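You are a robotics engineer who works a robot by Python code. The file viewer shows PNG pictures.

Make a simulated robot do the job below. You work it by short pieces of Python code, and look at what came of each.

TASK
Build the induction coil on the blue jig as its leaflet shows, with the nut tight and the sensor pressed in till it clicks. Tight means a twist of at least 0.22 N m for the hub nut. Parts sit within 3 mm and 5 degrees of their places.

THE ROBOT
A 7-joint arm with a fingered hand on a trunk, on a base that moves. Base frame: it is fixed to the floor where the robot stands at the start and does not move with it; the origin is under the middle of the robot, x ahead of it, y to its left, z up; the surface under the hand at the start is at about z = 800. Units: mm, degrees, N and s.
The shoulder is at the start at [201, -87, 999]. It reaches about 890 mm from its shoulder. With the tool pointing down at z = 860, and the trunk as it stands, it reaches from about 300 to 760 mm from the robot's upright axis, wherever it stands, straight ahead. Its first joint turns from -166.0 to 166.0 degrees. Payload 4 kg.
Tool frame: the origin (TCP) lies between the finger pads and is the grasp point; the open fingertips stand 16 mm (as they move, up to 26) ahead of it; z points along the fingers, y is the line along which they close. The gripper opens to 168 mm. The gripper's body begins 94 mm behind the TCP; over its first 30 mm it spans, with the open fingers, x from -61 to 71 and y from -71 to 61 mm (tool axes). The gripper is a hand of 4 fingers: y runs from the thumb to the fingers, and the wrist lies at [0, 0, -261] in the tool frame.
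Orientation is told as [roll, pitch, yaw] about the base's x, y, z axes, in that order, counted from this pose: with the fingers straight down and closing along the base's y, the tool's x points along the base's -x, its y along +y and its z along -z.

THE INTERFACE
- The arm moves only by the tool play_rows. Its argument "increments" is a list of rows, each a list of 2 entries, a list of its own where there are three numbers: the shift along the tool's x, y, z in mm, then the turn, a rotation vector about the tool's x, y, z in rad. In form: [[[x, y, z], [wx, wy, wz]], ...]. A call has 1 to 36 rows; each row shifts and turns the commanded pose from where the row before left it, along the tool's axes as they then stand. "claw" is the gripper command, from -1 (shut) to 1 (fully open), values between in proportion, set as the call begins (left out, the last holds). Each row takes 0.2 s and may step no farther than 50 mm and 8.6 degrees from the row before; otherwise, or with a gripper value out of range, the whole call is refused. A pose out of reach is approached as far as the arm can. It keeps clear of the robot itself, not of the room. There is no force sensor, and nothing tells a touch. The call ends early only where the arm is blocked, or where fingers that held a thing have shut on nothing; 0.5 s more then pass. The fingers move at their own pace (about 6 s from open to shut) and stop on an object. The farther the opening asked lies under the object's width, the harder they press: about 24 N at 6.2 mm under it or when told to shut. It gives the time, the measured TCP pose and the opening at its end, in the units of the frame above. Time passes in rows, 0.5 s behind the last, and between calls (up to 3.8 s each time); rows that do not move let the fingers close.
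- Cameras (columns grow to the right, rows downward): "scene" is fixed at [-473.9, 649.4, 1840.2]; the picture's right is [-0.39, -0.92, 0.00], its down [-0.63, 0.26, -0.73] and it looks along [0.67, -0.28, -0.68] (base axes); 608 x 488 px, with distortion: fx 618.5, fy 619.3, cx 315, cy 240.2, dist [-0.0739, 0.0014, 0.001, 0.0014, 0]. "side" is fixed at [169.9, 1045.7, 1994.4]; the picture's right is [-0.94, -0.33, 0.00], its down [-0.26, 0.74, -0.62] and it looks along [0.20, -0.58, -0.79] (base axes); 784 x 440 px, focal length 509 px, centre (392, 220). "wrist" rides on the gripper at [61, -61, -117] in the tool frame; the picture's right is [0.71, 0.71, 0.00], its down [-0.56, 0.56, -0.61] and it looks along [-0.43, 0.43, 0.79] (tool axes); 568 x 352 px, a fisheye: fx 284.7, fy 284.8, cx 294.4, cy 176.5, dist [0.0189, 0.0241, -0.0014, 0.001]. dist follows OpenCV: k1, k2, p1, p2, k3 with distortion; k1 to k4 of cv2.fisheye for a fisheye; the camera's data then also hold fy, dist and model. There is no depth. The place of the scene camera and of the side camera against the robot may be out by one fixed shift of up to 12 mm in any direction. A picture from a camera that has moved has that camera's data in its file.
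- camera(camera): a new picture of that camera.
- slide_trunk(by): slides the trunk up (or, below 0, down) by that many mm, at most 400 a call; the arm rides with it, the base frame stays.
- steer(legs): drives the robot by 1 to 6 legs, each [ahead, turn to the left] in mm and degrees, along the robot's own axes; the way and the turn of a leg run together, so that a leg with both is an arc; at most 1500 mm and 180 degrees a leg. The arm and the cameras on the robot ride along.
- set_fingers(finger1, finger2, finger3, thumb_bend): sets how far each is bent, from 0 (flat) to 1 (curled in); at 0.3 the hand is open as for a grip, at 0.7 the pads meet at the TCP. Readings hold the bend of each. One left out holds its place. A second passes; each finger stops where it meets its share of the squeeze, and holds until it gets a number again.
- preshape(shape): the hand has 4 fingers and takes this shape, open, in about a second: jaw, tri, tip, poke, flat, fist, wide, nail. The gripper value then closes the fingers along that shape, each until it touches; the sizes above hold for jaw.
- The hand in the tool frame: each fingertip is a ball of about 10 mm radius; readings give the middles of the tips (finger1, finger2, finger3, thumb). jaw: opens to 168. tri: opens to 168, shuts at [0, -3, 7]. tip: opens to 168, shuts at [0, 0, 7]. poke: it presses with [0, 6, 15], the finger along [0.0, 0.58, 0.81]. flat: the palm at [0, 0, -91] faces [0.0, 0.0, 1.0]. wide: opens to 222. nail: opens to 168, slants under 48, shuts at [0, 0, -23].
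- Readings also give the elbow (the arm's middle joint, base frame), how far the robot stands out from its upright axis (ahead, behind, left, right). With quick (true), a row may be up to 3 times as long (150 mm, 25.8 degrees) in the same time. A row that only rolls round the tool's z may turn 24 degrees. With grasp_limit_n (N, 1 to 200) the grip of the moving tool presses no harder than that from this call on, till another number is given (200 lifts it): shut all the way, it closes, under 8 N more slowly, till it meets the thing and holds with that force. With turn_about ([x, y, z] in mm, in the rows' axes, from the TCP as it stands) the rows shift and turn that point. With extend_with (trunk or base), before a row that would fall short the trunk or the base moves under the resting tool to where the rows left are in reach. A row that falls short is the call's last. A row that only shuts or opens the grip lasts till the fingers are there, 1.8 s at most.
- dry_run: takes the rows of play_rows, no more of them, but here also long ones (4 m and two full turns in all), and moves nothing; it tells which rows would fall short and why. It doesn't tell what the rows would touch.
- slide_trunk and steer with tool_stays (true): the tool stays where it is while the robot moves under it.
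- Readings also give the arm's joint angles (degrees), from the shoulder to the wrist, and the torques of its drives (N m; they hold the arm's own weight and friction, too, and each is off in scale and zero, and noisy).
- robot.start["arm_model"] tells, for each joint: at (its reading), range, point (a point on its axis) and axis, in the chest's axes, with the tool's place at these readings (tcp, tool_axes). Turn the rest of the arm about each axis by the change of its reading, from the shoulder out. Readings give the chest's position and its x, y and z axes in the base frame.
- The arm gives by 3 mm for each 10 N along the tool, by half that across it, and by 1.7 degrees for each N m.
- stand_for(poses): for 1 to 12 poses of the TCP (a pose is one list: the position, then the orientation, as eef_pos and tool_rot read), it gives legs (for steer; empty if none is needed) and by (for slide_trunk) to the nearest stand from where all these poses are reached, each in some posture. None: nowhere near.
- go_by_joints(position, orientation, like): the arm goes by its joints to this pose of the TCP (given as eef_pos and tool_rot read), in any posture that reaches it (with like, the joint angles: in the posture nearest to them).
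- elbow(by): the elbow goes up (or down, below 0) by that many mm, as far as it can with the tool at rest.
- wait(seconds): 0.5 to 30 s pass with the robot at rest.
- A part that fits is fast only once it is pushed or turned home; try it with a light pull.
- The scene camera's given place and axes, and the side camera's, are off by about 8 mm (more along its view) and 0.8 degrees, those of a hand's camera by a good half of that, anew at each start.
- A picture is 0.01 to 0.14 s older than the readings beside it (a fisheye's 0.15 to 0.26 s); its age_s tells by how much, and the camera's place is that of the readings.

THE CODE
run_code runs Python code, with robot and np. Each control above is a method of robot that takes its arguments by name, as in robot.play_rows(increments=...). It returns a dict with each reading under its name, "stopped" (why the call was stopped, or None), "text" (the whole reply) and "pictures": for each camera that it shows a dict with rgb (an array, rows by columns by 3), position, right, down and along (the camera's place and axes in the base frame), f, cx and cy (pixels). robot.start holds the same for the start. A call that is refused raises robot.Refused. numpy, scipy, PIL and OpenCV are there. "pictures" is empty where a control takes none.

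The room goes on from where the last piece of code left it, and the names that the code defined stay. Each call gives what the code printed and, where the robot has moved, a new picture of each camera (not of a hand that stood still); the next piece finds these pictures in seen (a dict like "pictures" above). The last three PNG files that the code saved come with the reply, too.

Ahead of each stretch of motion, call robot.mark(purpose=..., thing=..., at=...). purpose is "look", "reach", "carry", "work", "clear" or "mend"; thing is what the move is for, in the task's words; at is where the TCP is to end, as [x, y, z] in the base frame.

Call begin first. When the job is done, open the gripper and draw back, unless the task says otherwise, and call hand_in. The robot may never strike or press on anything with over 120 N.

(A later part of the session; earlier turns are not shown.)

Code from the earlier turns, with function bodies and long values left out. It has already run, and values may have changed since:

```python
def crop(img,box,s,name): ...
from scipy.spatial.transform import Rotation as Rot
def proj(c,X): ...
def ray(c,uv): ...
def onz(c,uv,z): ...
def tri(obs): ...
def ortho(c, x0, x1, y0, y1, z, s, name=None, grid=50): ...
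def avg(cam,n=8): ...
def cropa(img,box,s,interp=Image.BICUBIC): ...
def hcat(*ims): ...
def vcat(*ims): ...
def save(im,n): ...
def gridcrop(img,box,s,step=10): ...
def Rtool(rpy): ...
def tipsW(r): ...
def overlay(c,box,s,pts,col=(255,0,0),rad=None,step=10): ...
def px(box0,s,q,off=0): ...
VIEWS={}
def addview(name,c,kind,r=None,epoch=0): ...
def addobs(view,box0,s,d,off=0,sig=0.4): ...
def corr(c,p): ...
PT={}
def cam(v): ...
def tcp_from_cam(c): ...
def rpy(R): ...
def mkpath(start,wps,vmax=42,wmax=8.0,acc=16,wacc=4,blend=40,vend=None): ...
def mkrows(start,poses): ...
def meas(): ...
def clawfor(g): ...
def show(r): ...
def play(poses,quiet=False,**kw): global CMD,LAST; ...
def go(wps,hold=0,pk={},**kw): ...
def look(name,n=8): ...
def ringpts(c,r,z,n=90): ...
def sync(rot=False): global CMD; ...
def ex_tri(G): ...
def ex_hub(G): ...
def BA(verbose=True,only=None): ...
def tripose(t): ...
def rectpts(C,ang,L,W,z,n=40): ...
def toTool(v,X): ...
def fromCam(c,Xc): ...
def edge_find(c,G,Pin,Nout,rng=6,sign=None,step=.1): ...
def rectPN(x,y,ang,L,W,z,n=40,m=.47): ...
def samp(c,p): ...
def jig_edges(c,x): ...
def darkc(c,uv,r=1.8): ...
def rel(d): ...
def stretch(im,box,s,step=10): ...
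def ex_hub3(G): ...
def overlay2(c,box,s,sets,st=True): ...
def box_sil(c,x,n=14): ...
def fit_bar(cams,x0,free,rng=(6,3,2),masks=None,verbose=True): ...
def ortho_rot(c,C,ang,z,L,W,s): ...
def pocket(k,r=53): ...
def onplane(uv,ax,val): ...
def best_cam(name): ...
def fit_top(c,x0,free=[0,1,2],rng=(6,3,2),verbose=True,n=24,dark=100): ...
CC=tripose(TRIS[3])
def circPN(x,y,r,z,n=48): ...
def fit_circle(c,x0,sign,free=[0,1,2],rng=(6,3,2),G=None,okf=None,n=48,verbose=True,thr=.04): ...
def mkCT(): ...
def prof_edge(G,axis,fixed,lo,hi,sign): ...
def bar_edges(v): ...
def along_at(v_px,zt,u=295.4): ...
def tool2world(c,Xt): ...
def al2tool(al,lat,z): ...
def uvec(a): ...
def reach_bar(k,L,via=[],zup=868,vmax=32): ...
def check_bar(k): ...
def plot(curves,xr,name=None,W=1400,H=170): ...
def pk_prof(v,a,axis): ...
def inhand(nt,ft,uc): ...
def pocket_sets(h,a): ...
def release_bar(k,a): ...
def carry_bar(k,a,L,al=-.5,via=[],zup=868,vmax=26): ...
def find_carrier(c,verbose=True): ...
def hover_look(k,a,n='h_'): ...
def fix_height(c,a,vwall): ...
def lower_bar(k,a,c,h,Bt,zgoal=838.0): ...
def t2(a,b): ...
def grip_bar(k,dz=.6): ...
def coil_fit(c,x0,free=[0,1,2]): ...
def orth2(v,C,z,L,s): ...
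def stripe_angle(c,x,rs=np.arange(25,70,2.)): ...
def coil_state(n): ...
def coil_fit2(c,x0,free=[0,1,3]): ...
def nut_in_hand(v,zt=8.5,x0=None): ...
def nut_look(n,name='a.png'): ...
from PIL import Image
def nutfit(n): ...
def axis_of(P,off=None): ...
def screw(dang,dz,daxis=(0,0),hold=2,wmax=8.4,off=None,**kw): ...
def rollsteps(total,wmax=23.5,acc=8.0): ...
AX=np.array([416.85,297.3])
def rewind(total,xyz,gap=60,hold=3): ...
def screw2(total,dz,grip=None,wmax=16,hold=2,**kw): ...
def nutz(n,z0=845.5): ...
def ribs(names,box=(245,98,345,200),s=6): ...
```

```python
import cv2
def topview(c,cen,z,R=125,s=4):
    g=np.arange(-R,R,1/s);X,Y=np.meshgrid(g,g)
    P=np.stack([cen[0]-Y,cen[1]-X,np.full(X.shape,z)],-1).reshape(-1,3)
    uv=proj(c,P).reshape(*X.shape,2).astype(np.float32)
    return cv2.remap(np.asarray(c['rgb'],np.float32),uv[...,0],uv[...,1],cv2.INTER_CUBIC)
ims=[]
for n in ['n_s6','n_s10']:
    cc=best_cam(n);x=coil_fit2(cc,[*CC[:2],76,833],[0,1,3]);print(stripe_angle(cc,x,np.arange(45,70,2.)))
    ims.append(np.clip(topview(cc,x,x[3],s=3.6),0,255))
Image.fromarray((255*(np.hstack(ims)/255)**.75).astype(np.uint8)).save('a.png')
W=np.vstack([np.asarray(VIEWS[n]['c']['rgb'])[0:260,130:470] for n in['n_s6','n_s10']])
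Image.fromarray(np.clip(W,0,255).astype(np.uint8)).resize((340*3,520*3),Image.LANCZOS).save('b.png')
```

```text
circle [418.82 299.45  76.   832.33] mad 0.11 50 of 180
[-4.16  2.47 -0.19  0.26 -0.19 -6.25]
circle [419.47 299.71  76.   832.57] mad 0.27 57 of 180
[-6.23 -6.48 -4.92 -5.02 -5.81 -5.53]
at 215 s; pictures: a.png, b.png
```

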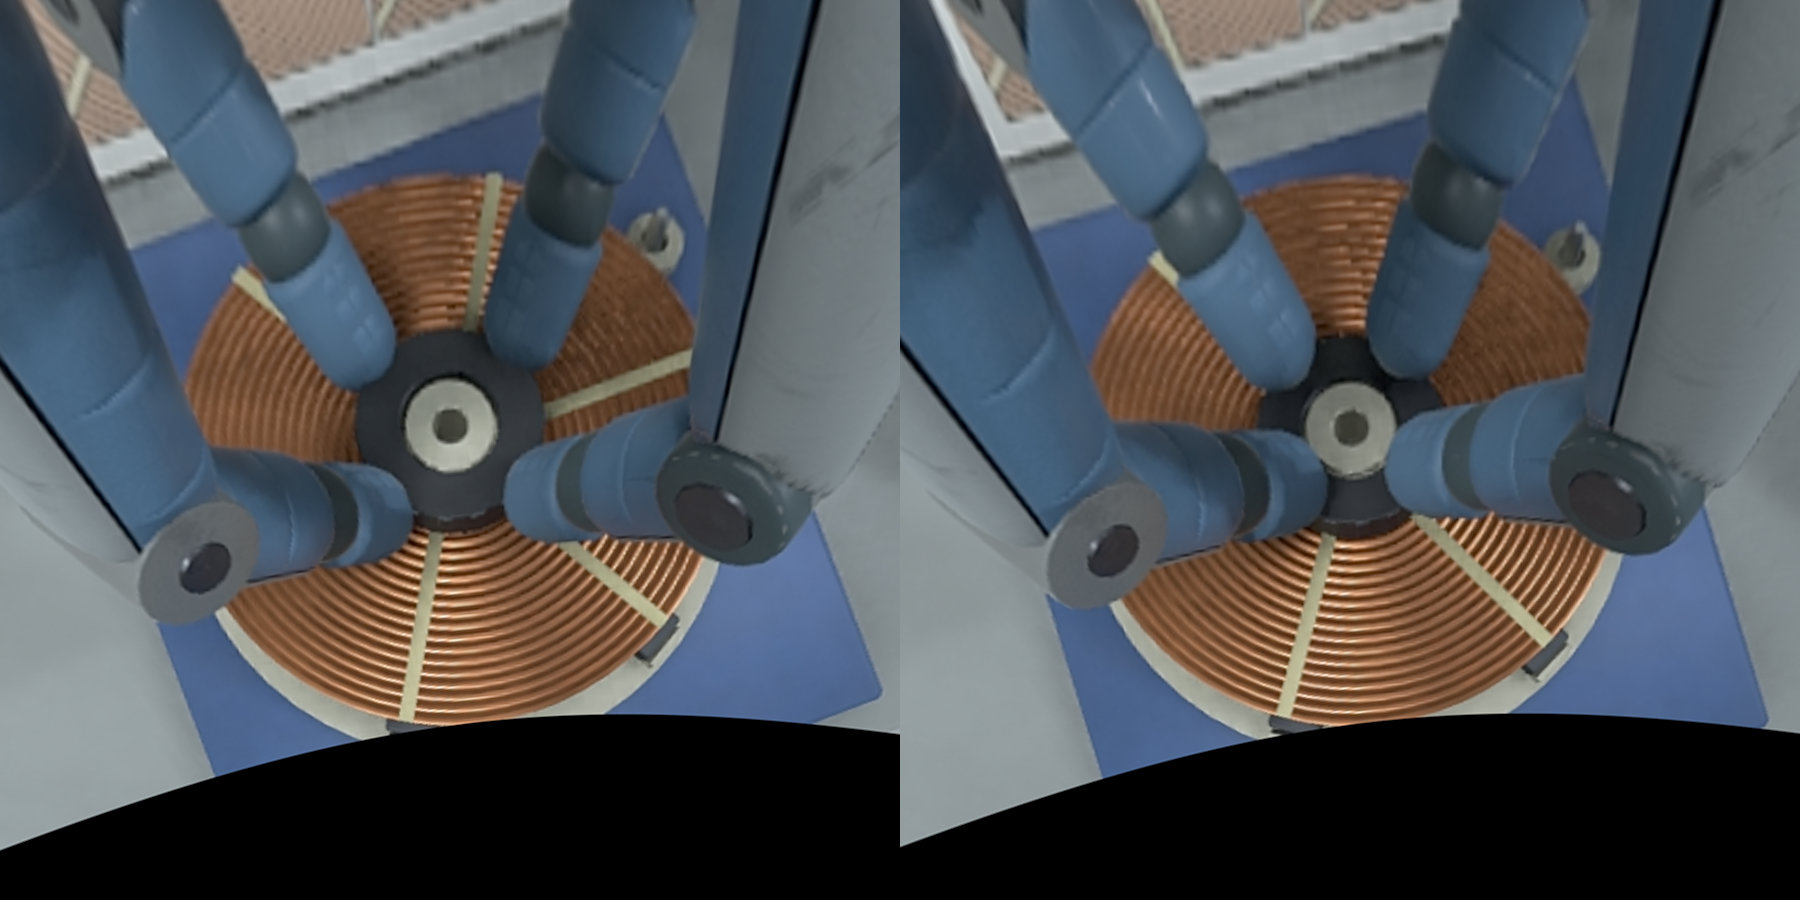

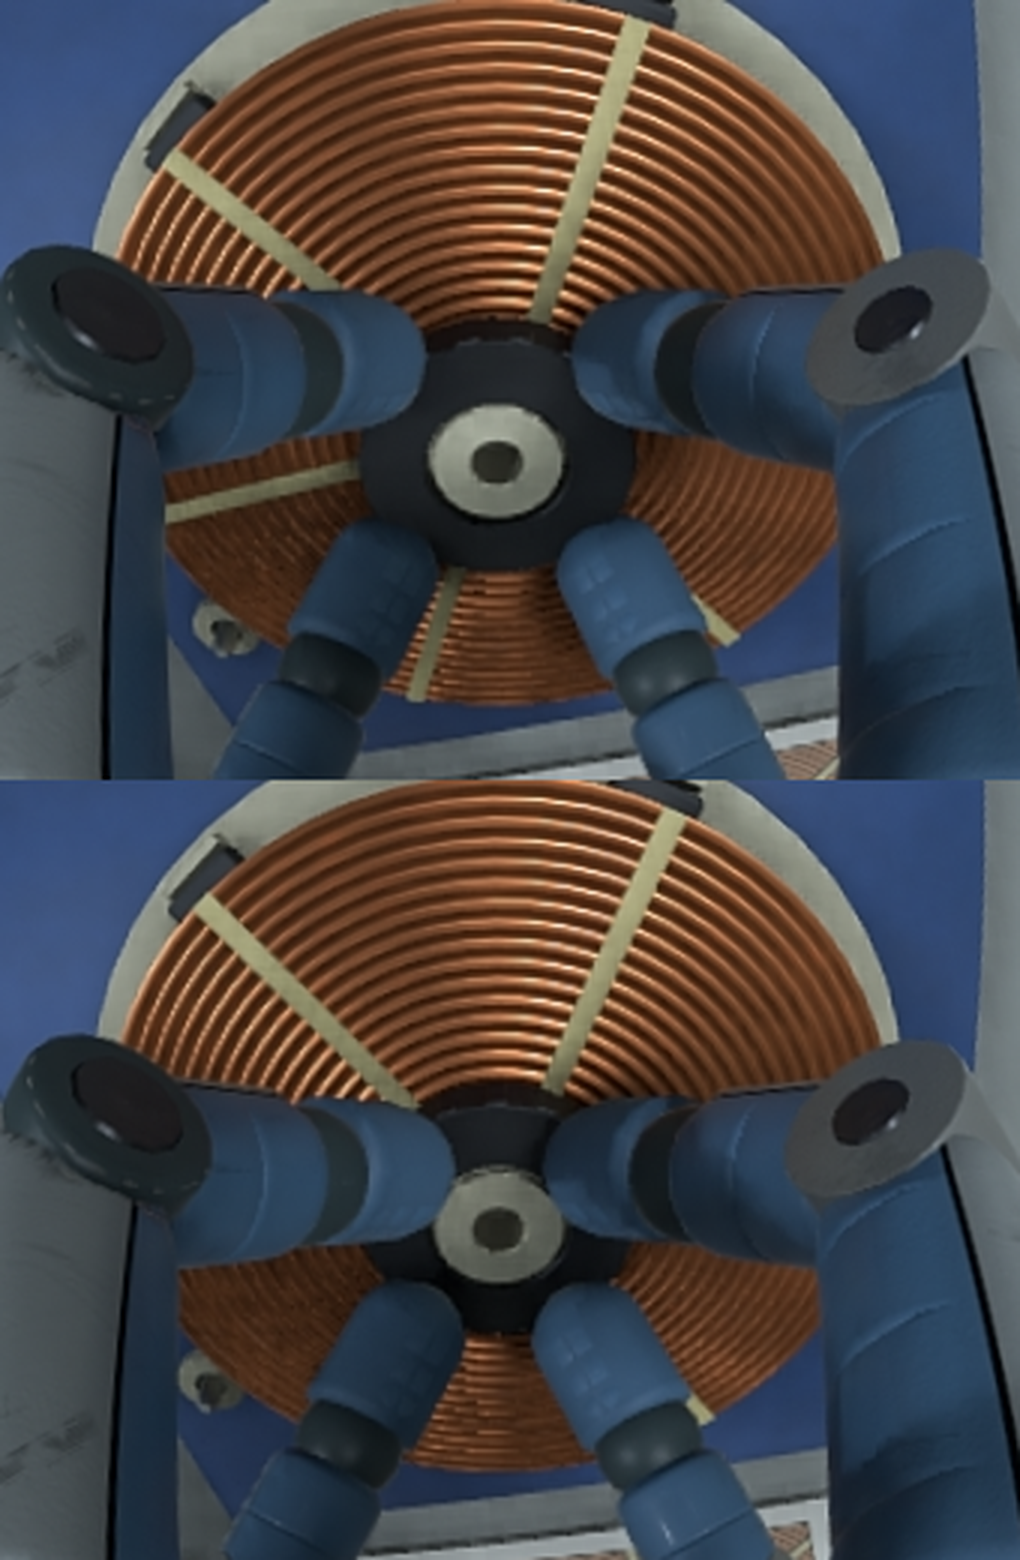

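```python
S0=np.array(PT['sens']);print(S0)
L=[]
for n,V in VIEWS.items():
    try: cc=cam(n)
    except Exception as e: continue
    d=S0-np.array(cc['position'])
    if d@np.array(cc['along'])<=0: continue
    uv=proj(cc,S0[None])[0];H,W=np.asarray(cc['rgb']).shape[:2]
    if 0<uv[0]<W and 0<uv[1]<H: L.append((np.linalg.norm(d),n,uv,np.degrees(np.arcsin(-d[2]/np.linalg.norm(d)))))
L.sort(key=lambda x:x[0])
for l in L: print(round(l[0]),l[1],l[2].round(0),round(l[3]))
def virt(cc,P,half=32,s=7):
    d=P-np.array(cc['position']);D=np.linalg.norm(d);a=d/D;r_=np.cross(a,[0,0,1]);r_/=np.linalg.norm(r_);dn=np.cross(a,r_)
    g=np.arange(-half,half,1/s);X,Y=np.meshgrid(g,g);Q=(P+X[...,None]*r_+Y[...,None]*dn).reshape(-1,3)
    uv=proj(cc,Q).reshape(*X.shape,2).astype(np.float32)
    im=cv2.remap(np.asarray(cc['rgb'],np.float32),uv[...,0],uv[...,1],cv2.INTER_CUBIC)
    def pj(W):
        e=np.asarray(W)-np.array(cc['position']);t=D/(e@a);return np.c_[(e@r_*t+half)*s,(e@dn*t+half)*s]
    return np.clip(im,0,255),pj
from PIL import ImageDraw
tiles=[]
for l in L[:12]:
    im,pj=virt(cam(l[1]),S0-[0,0,8]);I=Image.fromarray((255*(im/255)**.8).astype(np.uint8));ImageDraw.Draw(I).text((3,3),l[1],fill=(255,255,0));tiles.append(np.asarray(I))
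while len(tiles)%4: tiles.append(tiles[0]*0)
Image.fromarray(np.vstack([np.hstack(tiles[i:i+4]) for i in range(0,len(tiles),4)])).save('a.png')
a=np.asarray(VIEWS['n_s8']['c']['rgb'])[120:240,0:100];Image.fromarray(np.clip(a,0,255).astype(np.uint8)).resize((900,1080),Image.BICUBIC).save('b.png')
```

```text
[559.43966331  -5.85351068 824.26800345]
137 g_b4 [93. 28.] 53
138 c_b4 [97. 26.] 54
152 a_b4 [117.  21.] 57
174 g_b5 [470. 189.] 38
228 c_coil3 [408. 281.] 28
229 u1 [407. 274.] 29
229 u2 [407. 274.] 29
230 c_coil2 [413. 279.] 28
230 g_coil2 [414. 279.] 28
231 g_coil [408. 278.] 28
233 c_coil [407. 273.] 29
234 u_coil3 [408. 268.] 30
234 d_coil [408. 268.] 30
234 u_coil2 [409. 268.] 30
240 u_coil [404. 259.] 32
345 c_b6 [497. 297.] 19
346 g_b6 [497. 298.] 18
374 r_b4 [ 46. 261.] 20
375 l_b4 [ 46. 259.] 20
377 h_b4 [ 49. 254.] 21
386 r_b5 [315. 339.] 19
388 l_b5 [315. 339.] 19
389 h_b5 [314. 334.] 20
396 n_s6 [ 17. 230.] 21
397 n_s10 [ 19. 228.] 22
445 r_b3 [ 90. 305.] 17
445 l_b3 [ 90. 304.] 17
447 h_b3 [ 92. 299.] 18
484 w0 [151.  81.] 58
1600 scene [395. 210.] 40
1600 scene1 [395. 210.] 40
1600 scene2 [395. 210.] 40
1600 scene3 [395. 210.] 40
1609 side [385. 166.] 46
1609 side1 [385. 166.] 46
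1609 side2 [385. 166.] 46
1609 side3 [385. 166.] 46
at 215 s; pictures: a.png, b.png
```

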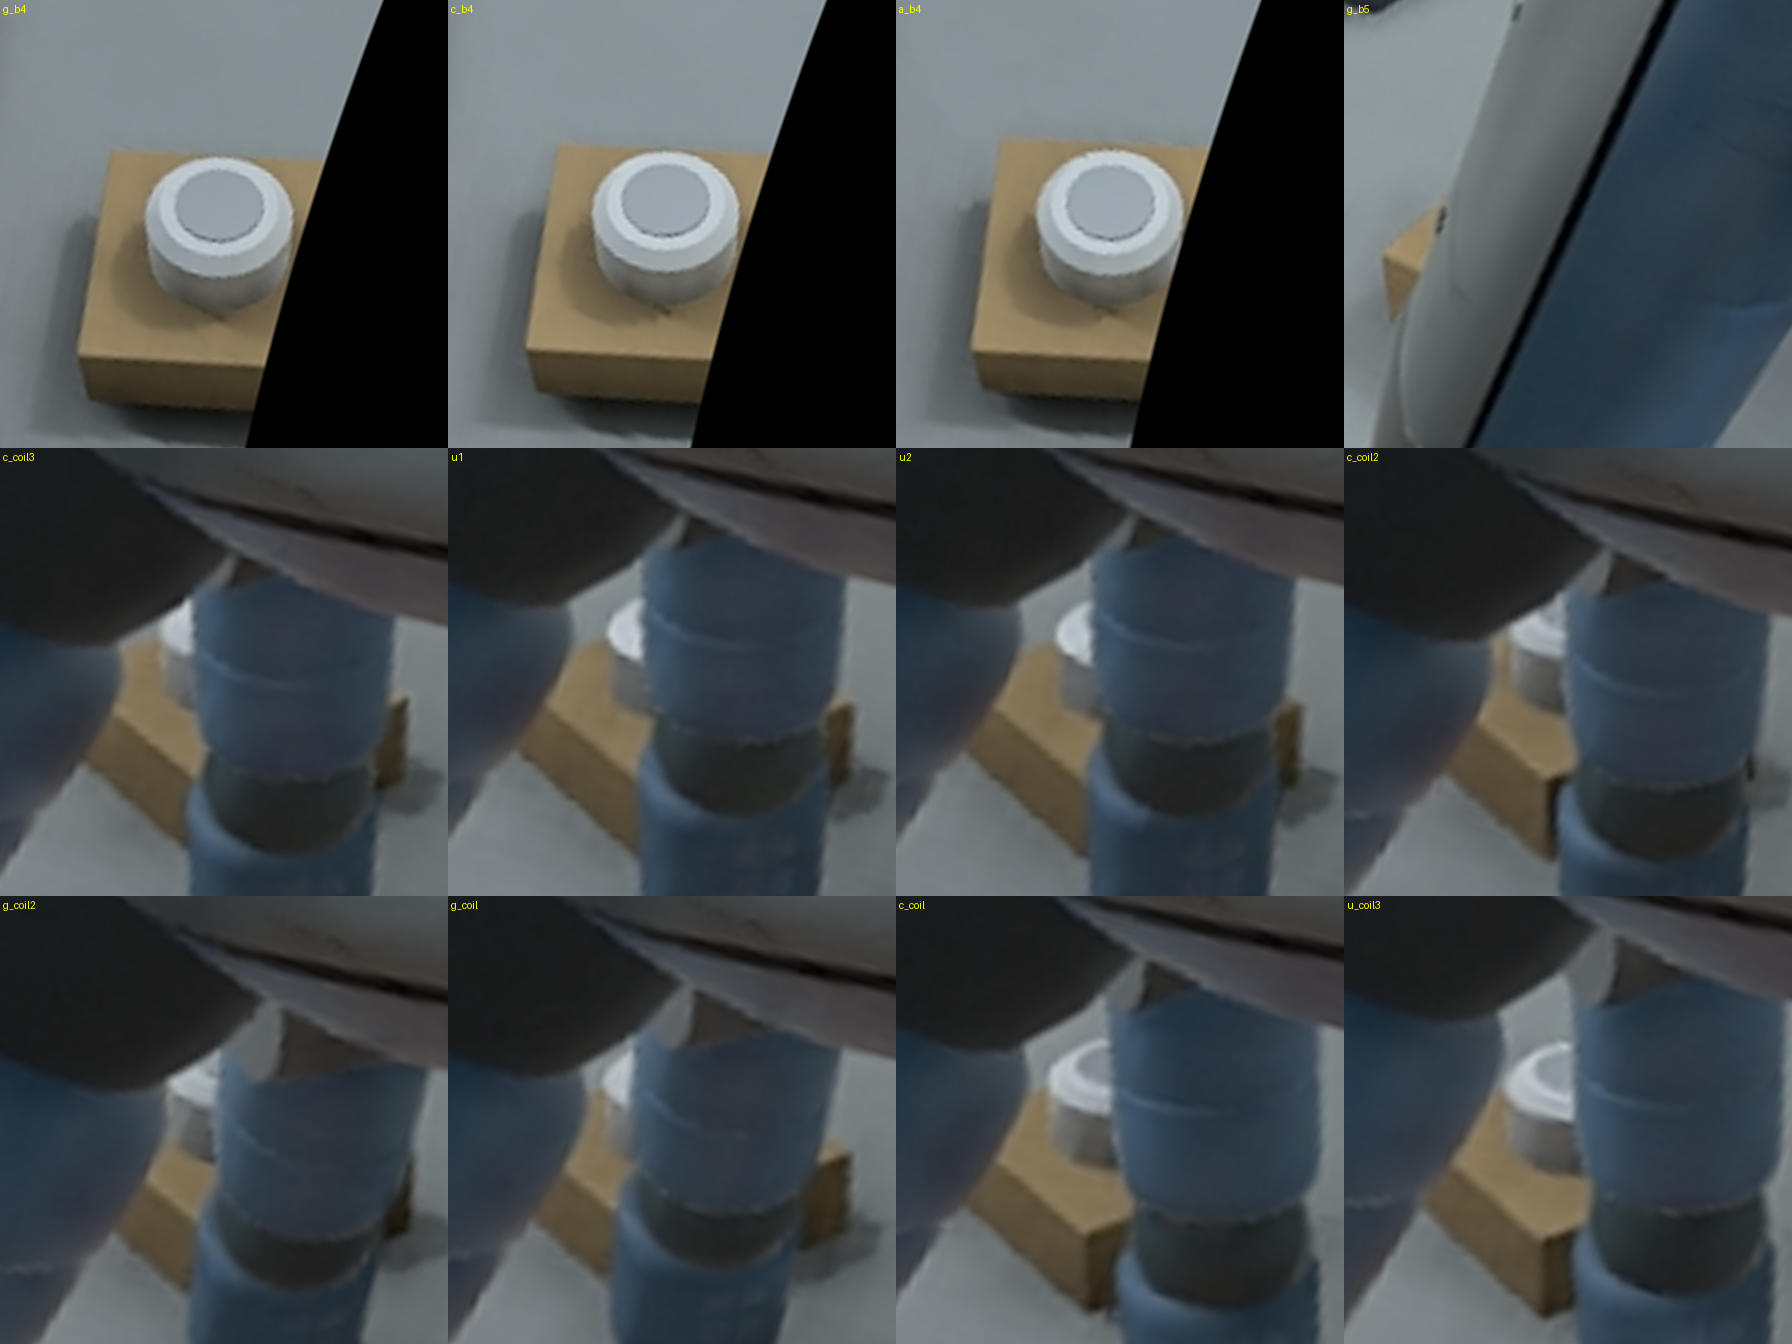

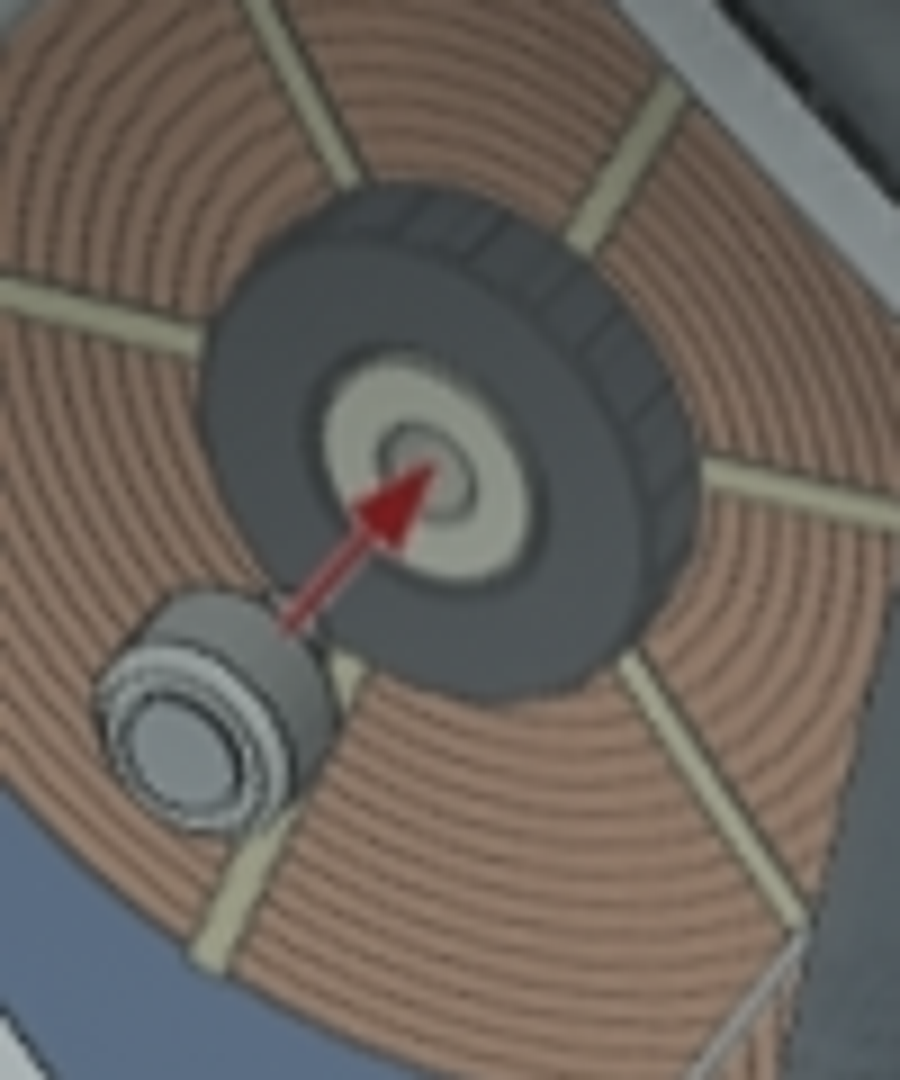

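```python
def vtile(n,P,sets,half=32,s=9):
    cc=best_cam(n);im,pj=virt(cc,P,half,s);I=Image.fromarray((255*(im/255)**.8).astype(np.uint8));D=ImageDraw.Draw(I);D.text((3,3),n,fill=(255,255,0))
    for k,S in enumerate(sets):
        for u,v in pj(S): D.ellipse([u-1,v-1,u+1,v+1],fill=[(255,0,0),(0,255,0),(0,0,255),(255,0,255),(0,255,255)][k%5])
    return np.asarray(I)
for n in ['g_b4','c_b4','a_b4']:
    cc=best_cam(n);fit_circle(cc,[559.5,-6,6,824],1,free=[0,1,2],rng=(4,3,2))
S=np.array([559.5,-6.0])
def sets(S,zb=811.7,ang=0,hw=18):
    sq=lambda z:np.array([[*(S+Rot.from_euler('z',ang,degrees=True).apply([x,y,0])[:2]),z] for t in np.linspace(-hw,hw,7) for x,y in[(t,hw),(t,-hw),(hw,t),(-hw,t)]])
    return [ringpts(S,10,zb,24),ringpts(S,10,zb+10,24),ringpts(S,6,zb+12.4,24),sq(zb),sq(799.7)]
T=[vtile(n,S0-[0,0,8],sets(S)) for n in['g_b4','a_b4','u_coil3','u1','n_s10','n_s6']]
Image.fromarray(np.vstack([np.hstack(T[:3]),np.hstack(T[3:])])).save('a.png')
print(list(VIEWS))
```

```text
circle [561.98  -6.15   6.1  824.  ] mad 0.10 48 of 48
circle [560.86  -6.74   6.14 824.  ] mad 0.10 48 of 48
circle [561.98  -6.95   6.15 824.  ] mad 0.09 48 of 48
['scene', 'side', 'w0', 'w1', 'w2', 'w3', 'scene1', 'side1', 'w4', 'w5', 'w6', 'w7', 'w8', 'w9', 'scene2', 'side2', 'w10', 'w11', 'w12', 'w13', 'w14', 'w15', 'w16', 'w17', 'w18', 'g_b2', 'h_b2', 'l_b2', 'r_b2', 'g_b3', 'h_b3', 'l_b3', 'r_b3', 'g_b5', 'h_b5', 'l_b5', 'r_b5', 'scene3', 'side3', 'a_b4', 'g_b4', 'c_b4', 'h_b4', 'l_b4', 'r_b4', 'g_b6', 'c_b6', 'h_b6', 'l_b6', 'r_b6', 'g_coil', 'c_coil', 'u_coil', 'g_coil2', 'c_coil2', 'u_coil2', 'u_coil3', 'd_coil', 'c_coil3', 'u1', 'u2', 'h_coil', 'l_coil', 'r_coil', 'g_nut', 'c_nut', 'h_nut', 'l_nut', 'n_on0', 'n_on1', 'n_s1', 'n_s2', 'n_r1', 'n_s3', 'n_s4', 'n_s5', 'n_s6', 'n_s7',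 'n_s8', 'n_s9', 'n_s10']
at 215 s; pictures: a.png
```

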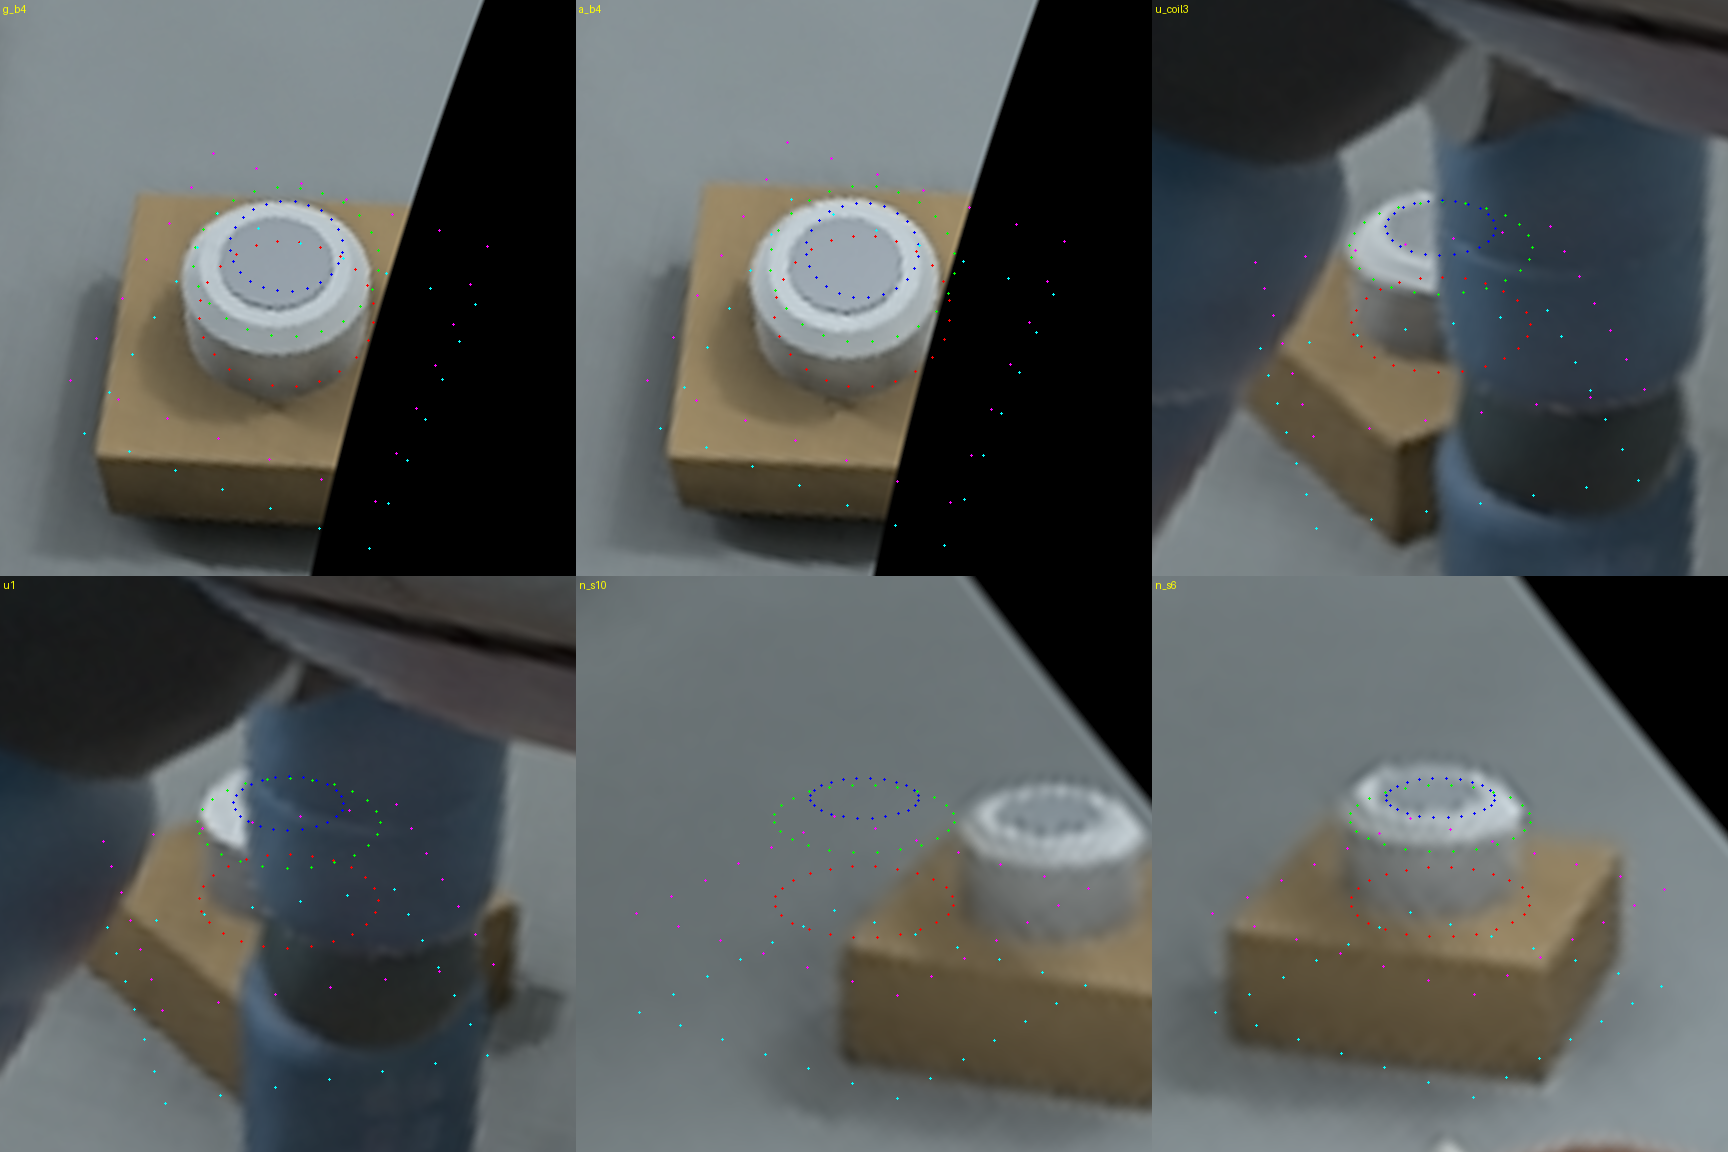

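```python
r=robot.wait(seconds=0.5);LAST=r;show(r)
c,h,xc=nutz('n_s11',843.0)
T=[vtile(n,S0-[0,0,8],sets(S,ang=20.4)) for n in['n_s11','n_s6','g_b4']]
Image.fromarray(np.hstack(T)).save('b.png')
ims=[]
for n in ['n_s6','n_s11']:
    cc=best_cam(n);x=coil_fit2(cc,[*CC[:2],76,833],[0,1,3]);print(stripe_angle(cc,x,np.arange(45,70,2.)))
    ims.append(np.clip(topview(cc,x,x[3],s=3.6),0,255))
Image.fromarray((255*(np.hstack(ims)/255)**.75).astype(np.uint8)).save('a.png')
```

```text
{'time_s': 215.2, 'stopped': None, 'eef_pos': [419.2, 297.0, 857.0], 'tool_rot': [0.4, -0.1, -39.0], 'finger_gap': 40.8, 'bend': [0.64, 0.65, 0.64, 0.61], 'fingertips': [[24.0, 0.3, 4.2], [-0.1, 22.4, 4.4], [-23.7, 0.3, 3.8], [0.2, -24.2, 3.3]], 'joint angles': [64.5, -109.2, 28.1, 106.4, 0.3, 45.1, 17.7], 'joint torques': [-0.07, -0.21, -9.75, -3.66, 0.05, -0.39, 0.5], 'trunk travel left (down, up)': [-563.0, 27.0]}
[419.19505865 297.73019437 856.4495012 ]
circle [419.23 299.1   76.   832.35] mad 0.15 51 of 180
circle [418.49 298.26   4.5  843.49] mad 0.18 48 of 48
circle [418.24 298.73  12.6  843.  ] mad 0.17 38 of 48
nut top 842.6768313930362 tcp-coil 24.10026213635865 [-5.42 -2.82 -1.47 -1.16 -5.14 -4.9 ]
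circle [418.82 299.45  76.   832.33] mad 0.11 50 of 180
[-4.16  2.47 -0.19  0.26 -0.19 -6.25]
circle [419.23 299.1   76.   832.35] mad 0.15 51 of 180
[-5.42 -2.82 -1.47 -1.16 -5.14 -4.9 ]
at 215 s; pictures: scene, wrist, side, b.png, a.png
```

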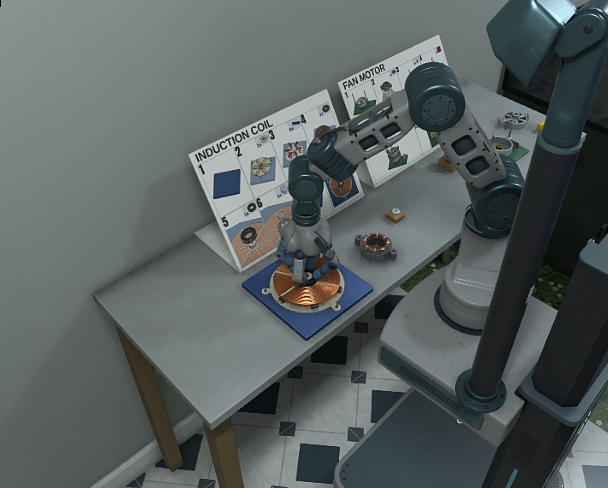

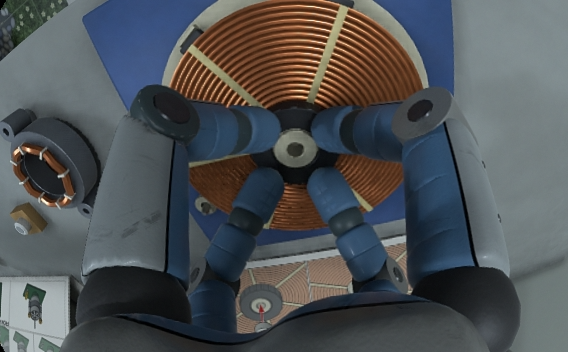

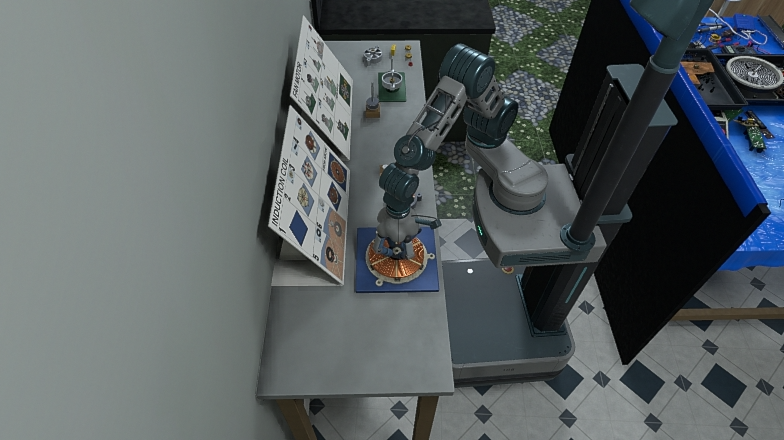

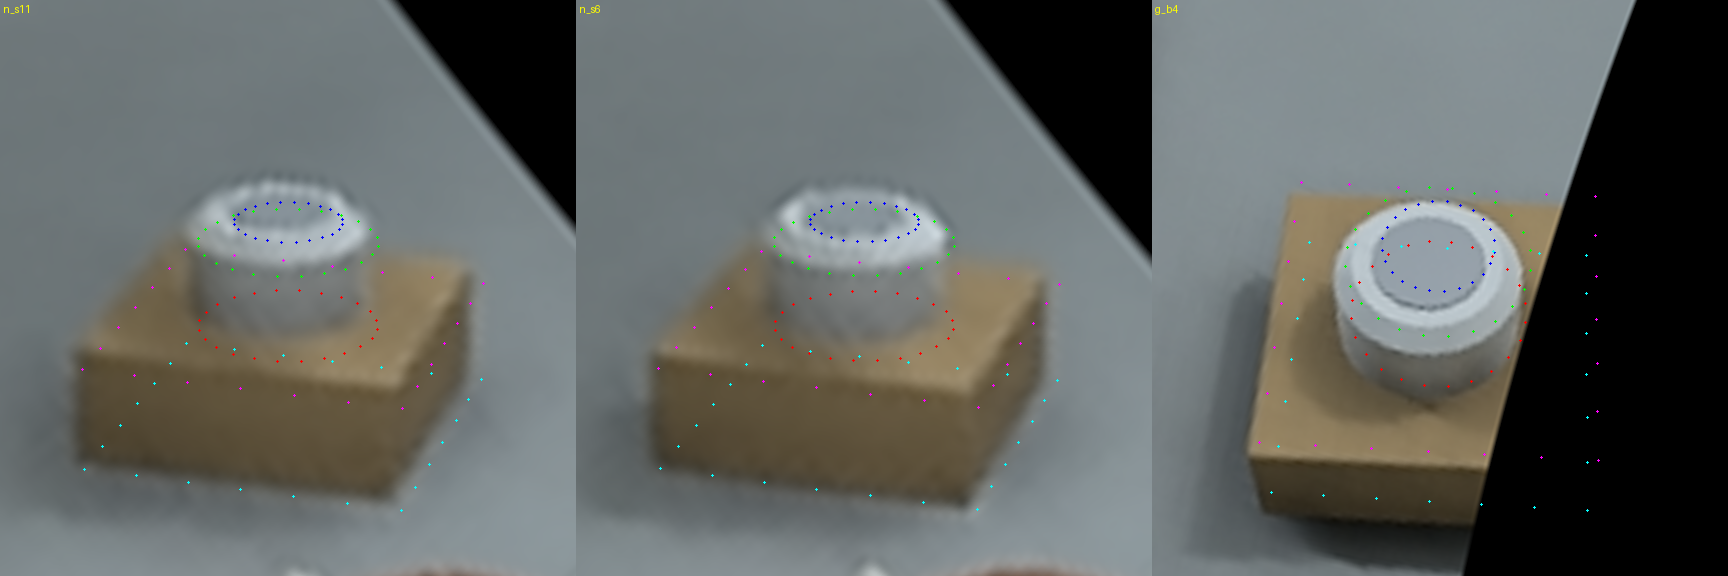

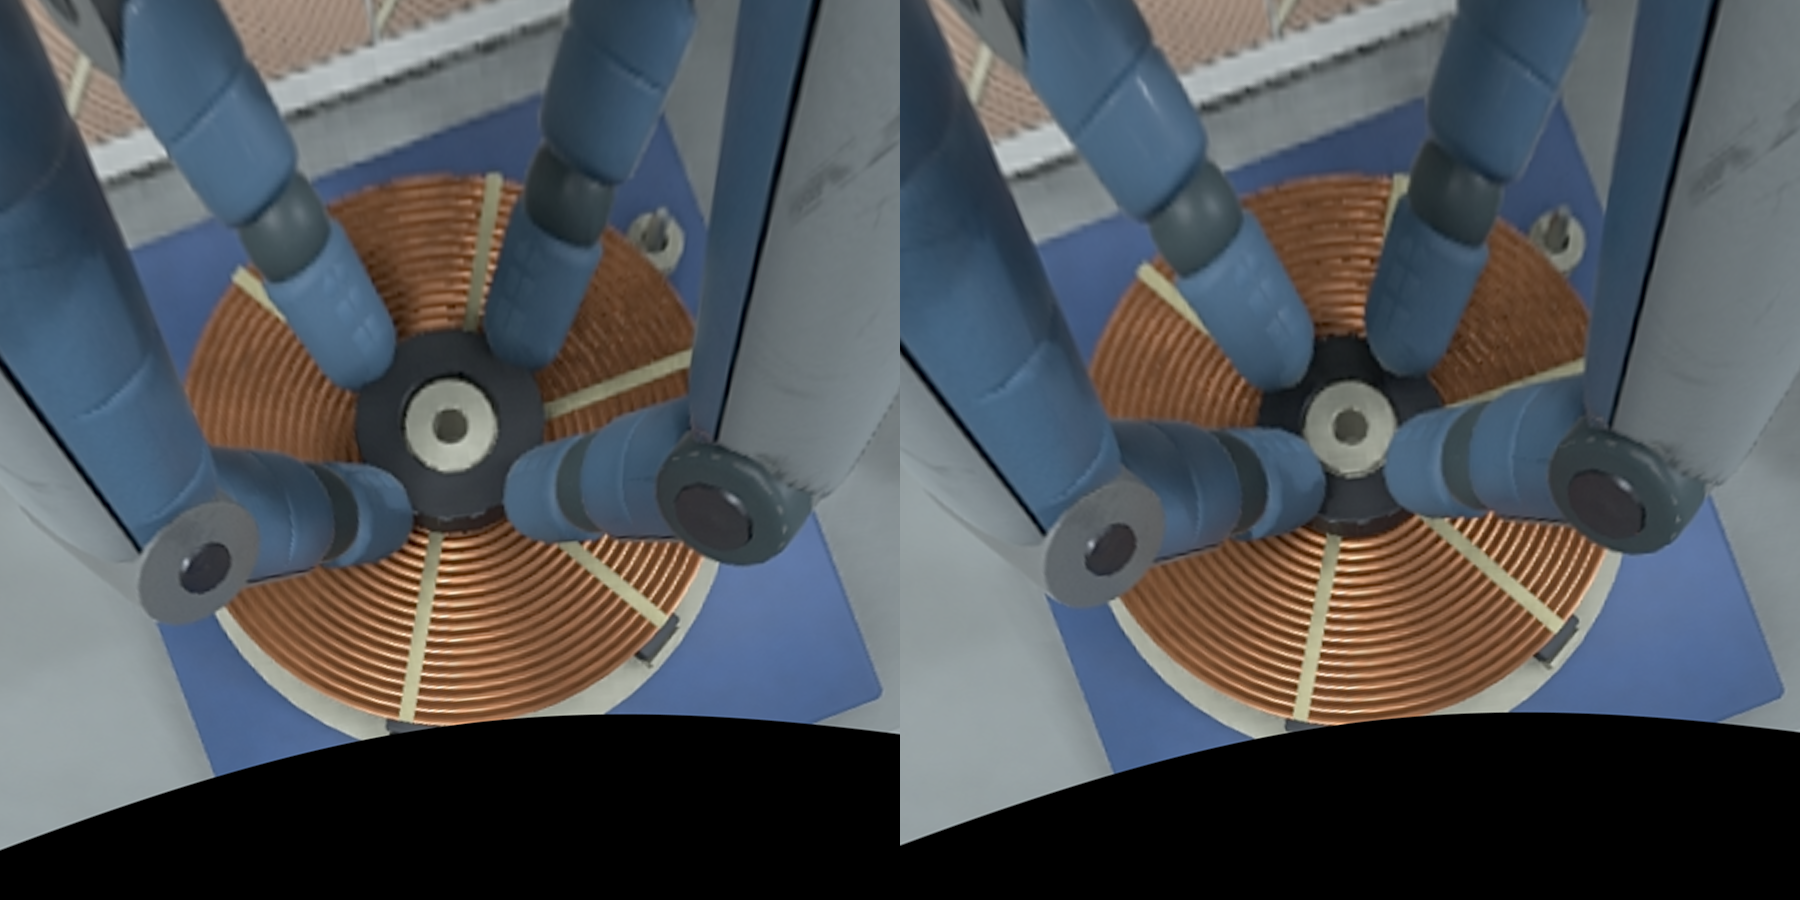

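```python
robot.mark(purpose='clear',thing='hub nut',at=[417,297.3,868])
r=play([rel([0,0,4,0,0,0.8]),rel([0,0,9,0,0,1]),rel([0,0,17,0,0,1])],claw=clawfor(48),quiet=True)
SG=np.array([560.6,-6.2,830.5,0,0,-69.6])
robot.mark(purpose='reach',thing='sensor',at=SG[:3].tolist())
r=go([[420,290,886,0,0,-40],[SG[0],SG[1],886,0,0,SG[5]],SG],hold=3,pk=dict(vmax=42,acc=14,blend=35,vend=4))
look('g_s');c=best_cam('g_s');print(c['tcp'])
d=fit_circle(c,[561.5,-6.3,6.1,824],1,free=[0,1,2],rng=(4,3,2))
save(overlay2(c,(220,80,370,220),7,[ringpts(d,d[2],824,24),ringpts(d,10,821.6,24),ringpts(d,10,812.7,24)]),'a.png')
```

```text
cmd [416.8 297.3 867.8   0.    0.  -39. ] meas-cmd [ 1.64  1.59  2.58  0.24 -0.07  0.12]
{'time_s': 219.5, 'stopped': None, 'eef_pos': [561.5, -7.5, 831.3], 'tool_rot': [0.0, -0.2, -69.4], 'finger_gap': 50.3, 'bend': [0.59, 0.59, 0.59, 0.58], 'fingertips': [[33.4, -0.3, 6.1], [0.5, 34.2, 6.1], [-32.9, 0.3, 6.7], [0.1, -33.9, 6.3]], 'joint angles': [92.4, -84.7, 28.0, 113.3, 0.3, 38.6, -4.3], 'joint torques': [0.27, -0.49, -13.13, -4.57, -0.02, 0.01, -0.04], 'trunk travel left (down, up)': [-563.0, 27.0]}
cmd [560.6  -6.2 830.5   0.    0.  -69.6] meas-cmd [ 1.99 -0.91  1.8  -0.08 -0.17  0.28]
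[562.09368102  -7.15650848 831.50070202]
circle [562.27  -6.41   6.05 824.  ] mad 0.09 48 of 48
at 220 s; pictures: scene, wrist, side, a.png
```

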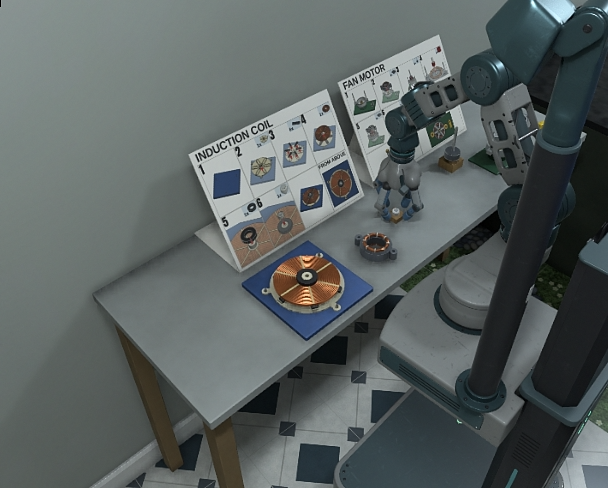

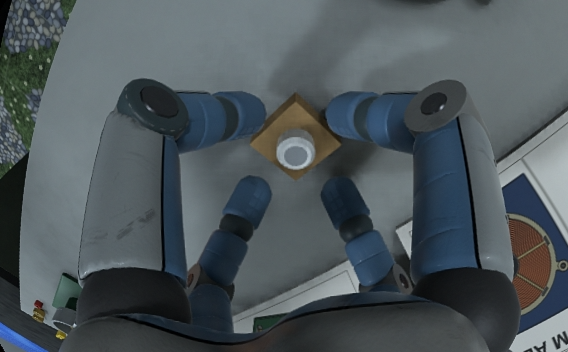

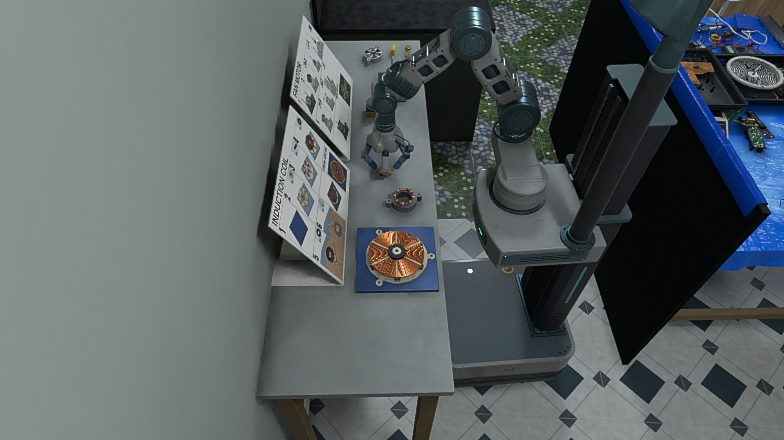

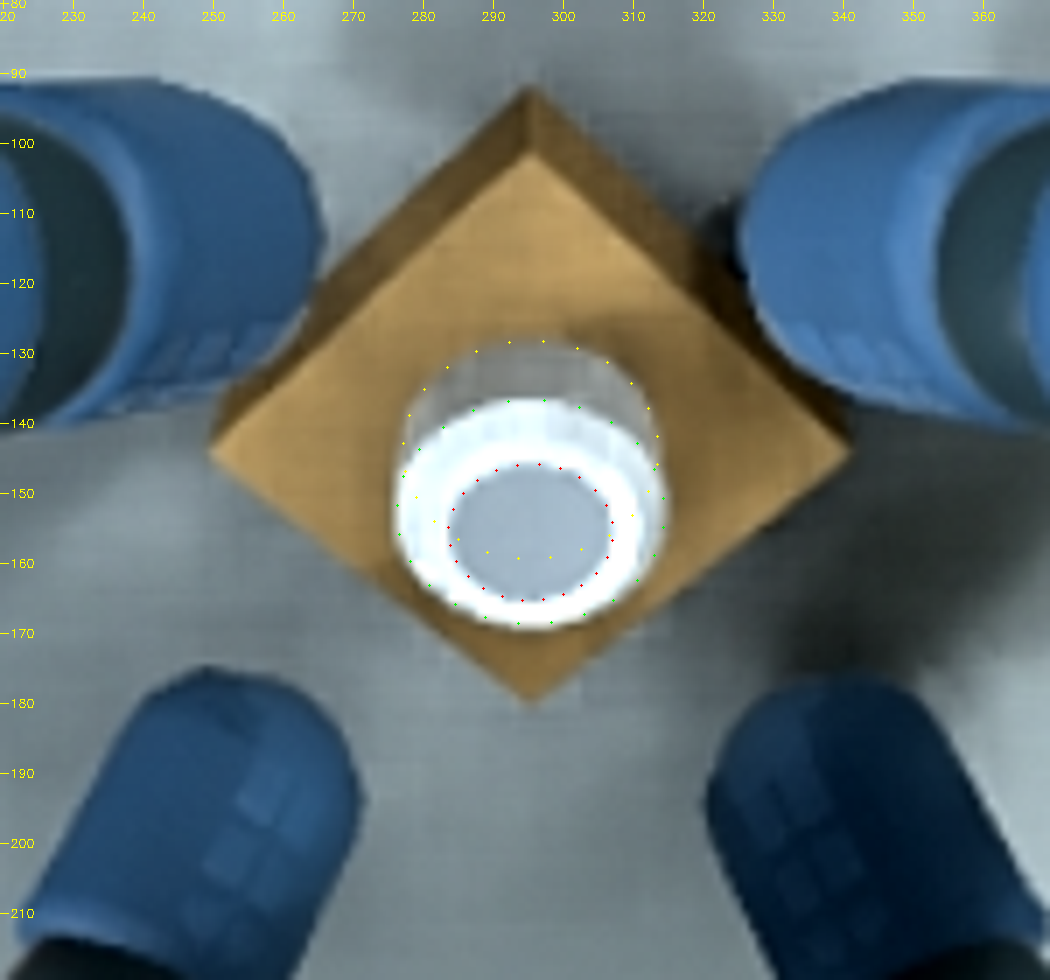

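```python
b0=onz(c,[295.4,92],799.7);print(b0)
for z in (811.7,812.7,813.7):
    Q=np.array([onz(c,p,z) for p in[(295.4,101.3),(249.3,144.3),(295.3,180.5),(341.2,144.3)]]).reshape(4,3);print(z,Q[0].round(1),Q.mean(0).round(2),np.linalg.norm(Q-np.roll(Q,1,0),axis=1).round(1))
P=rel([0,0.1,-2.6,0,0,0])
robot.mark(purpose='reach',thing='sensor',at=P[:3].round(1).tolist())
r=play([P],quiet=True)
r=play([P]*4,claw=-1,grasp_limit_n=8)
look('c_s');c=best_cam('c_s');print(c['tcp'])
d=fit_circle(c,[562.2,-6.3,6.1,824],1,free=[0,1,2],rng=(4,3,2))
save(overlay2(c,(220,80,370,220),7,[ringpts(d,d[2],824,24),ringpts(d,10,821.6,24),ringpts(d,10,812.7,24)]),'a.png')
```

```text
[[539.06210786   4.12848648 799.7       ]]
811.7 [539.5   3.9 811.7] [562.74  -6.64 811.7 ] [36.  36.2 36.3 36.3]
812.7 [539.1   4.1 812.7] [562.18  -6.39 812.7 ] [35.8 35.9 36.1 36. ]
813.7 [538.7   4.3 813.7] [561.62  -6.13 813.7 ] [35.5 35.6 35.8 35.7]
cmd [560.6  -6.1 827.9   0.    0.  -69.6] meas-cmd [ 1.01  0.46  1.99 -0.08 -0.17  0.18]
{'time_s': 223.0, 'stopped': None, 'eef_pos': [564.1, -6.1, 831.8], 'tool_rot': [0.1, -0.2, -69.3], 'finger_gap': 23.3, 'bend': [0.66, 0.67, 0.66, 0.63], 'fingertips': [[17.7, -0.4, 6.6], [-0.4, 14.9, 6.9], [-18.3, 0.2, 6.1], [0.4, -20.3, 4.5]], 'joint angles': [92.2, -84.7, 28.3, 113.2, 0.3, 38.4, -4.2], 'joint torques': [0.39, -0.49, -12.15, -3.22, -0.19, 0.69, -0.02], 'trunk travel left (down, up)': [-563.0, 27.0]}
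cmd [560.6  -6.1 827.9   0.    0.  -69.6] meas-cmd [ 3.14  1.47  2.95  0.09 -0.14  0.35]
[563.96949417  -5.21668096 831.02641942]
circle [563.49  -5.92   6.09 824.  ] mad 0.09 48 of 48
at 223 s; pictures: scene, wrist, side, a.png
```

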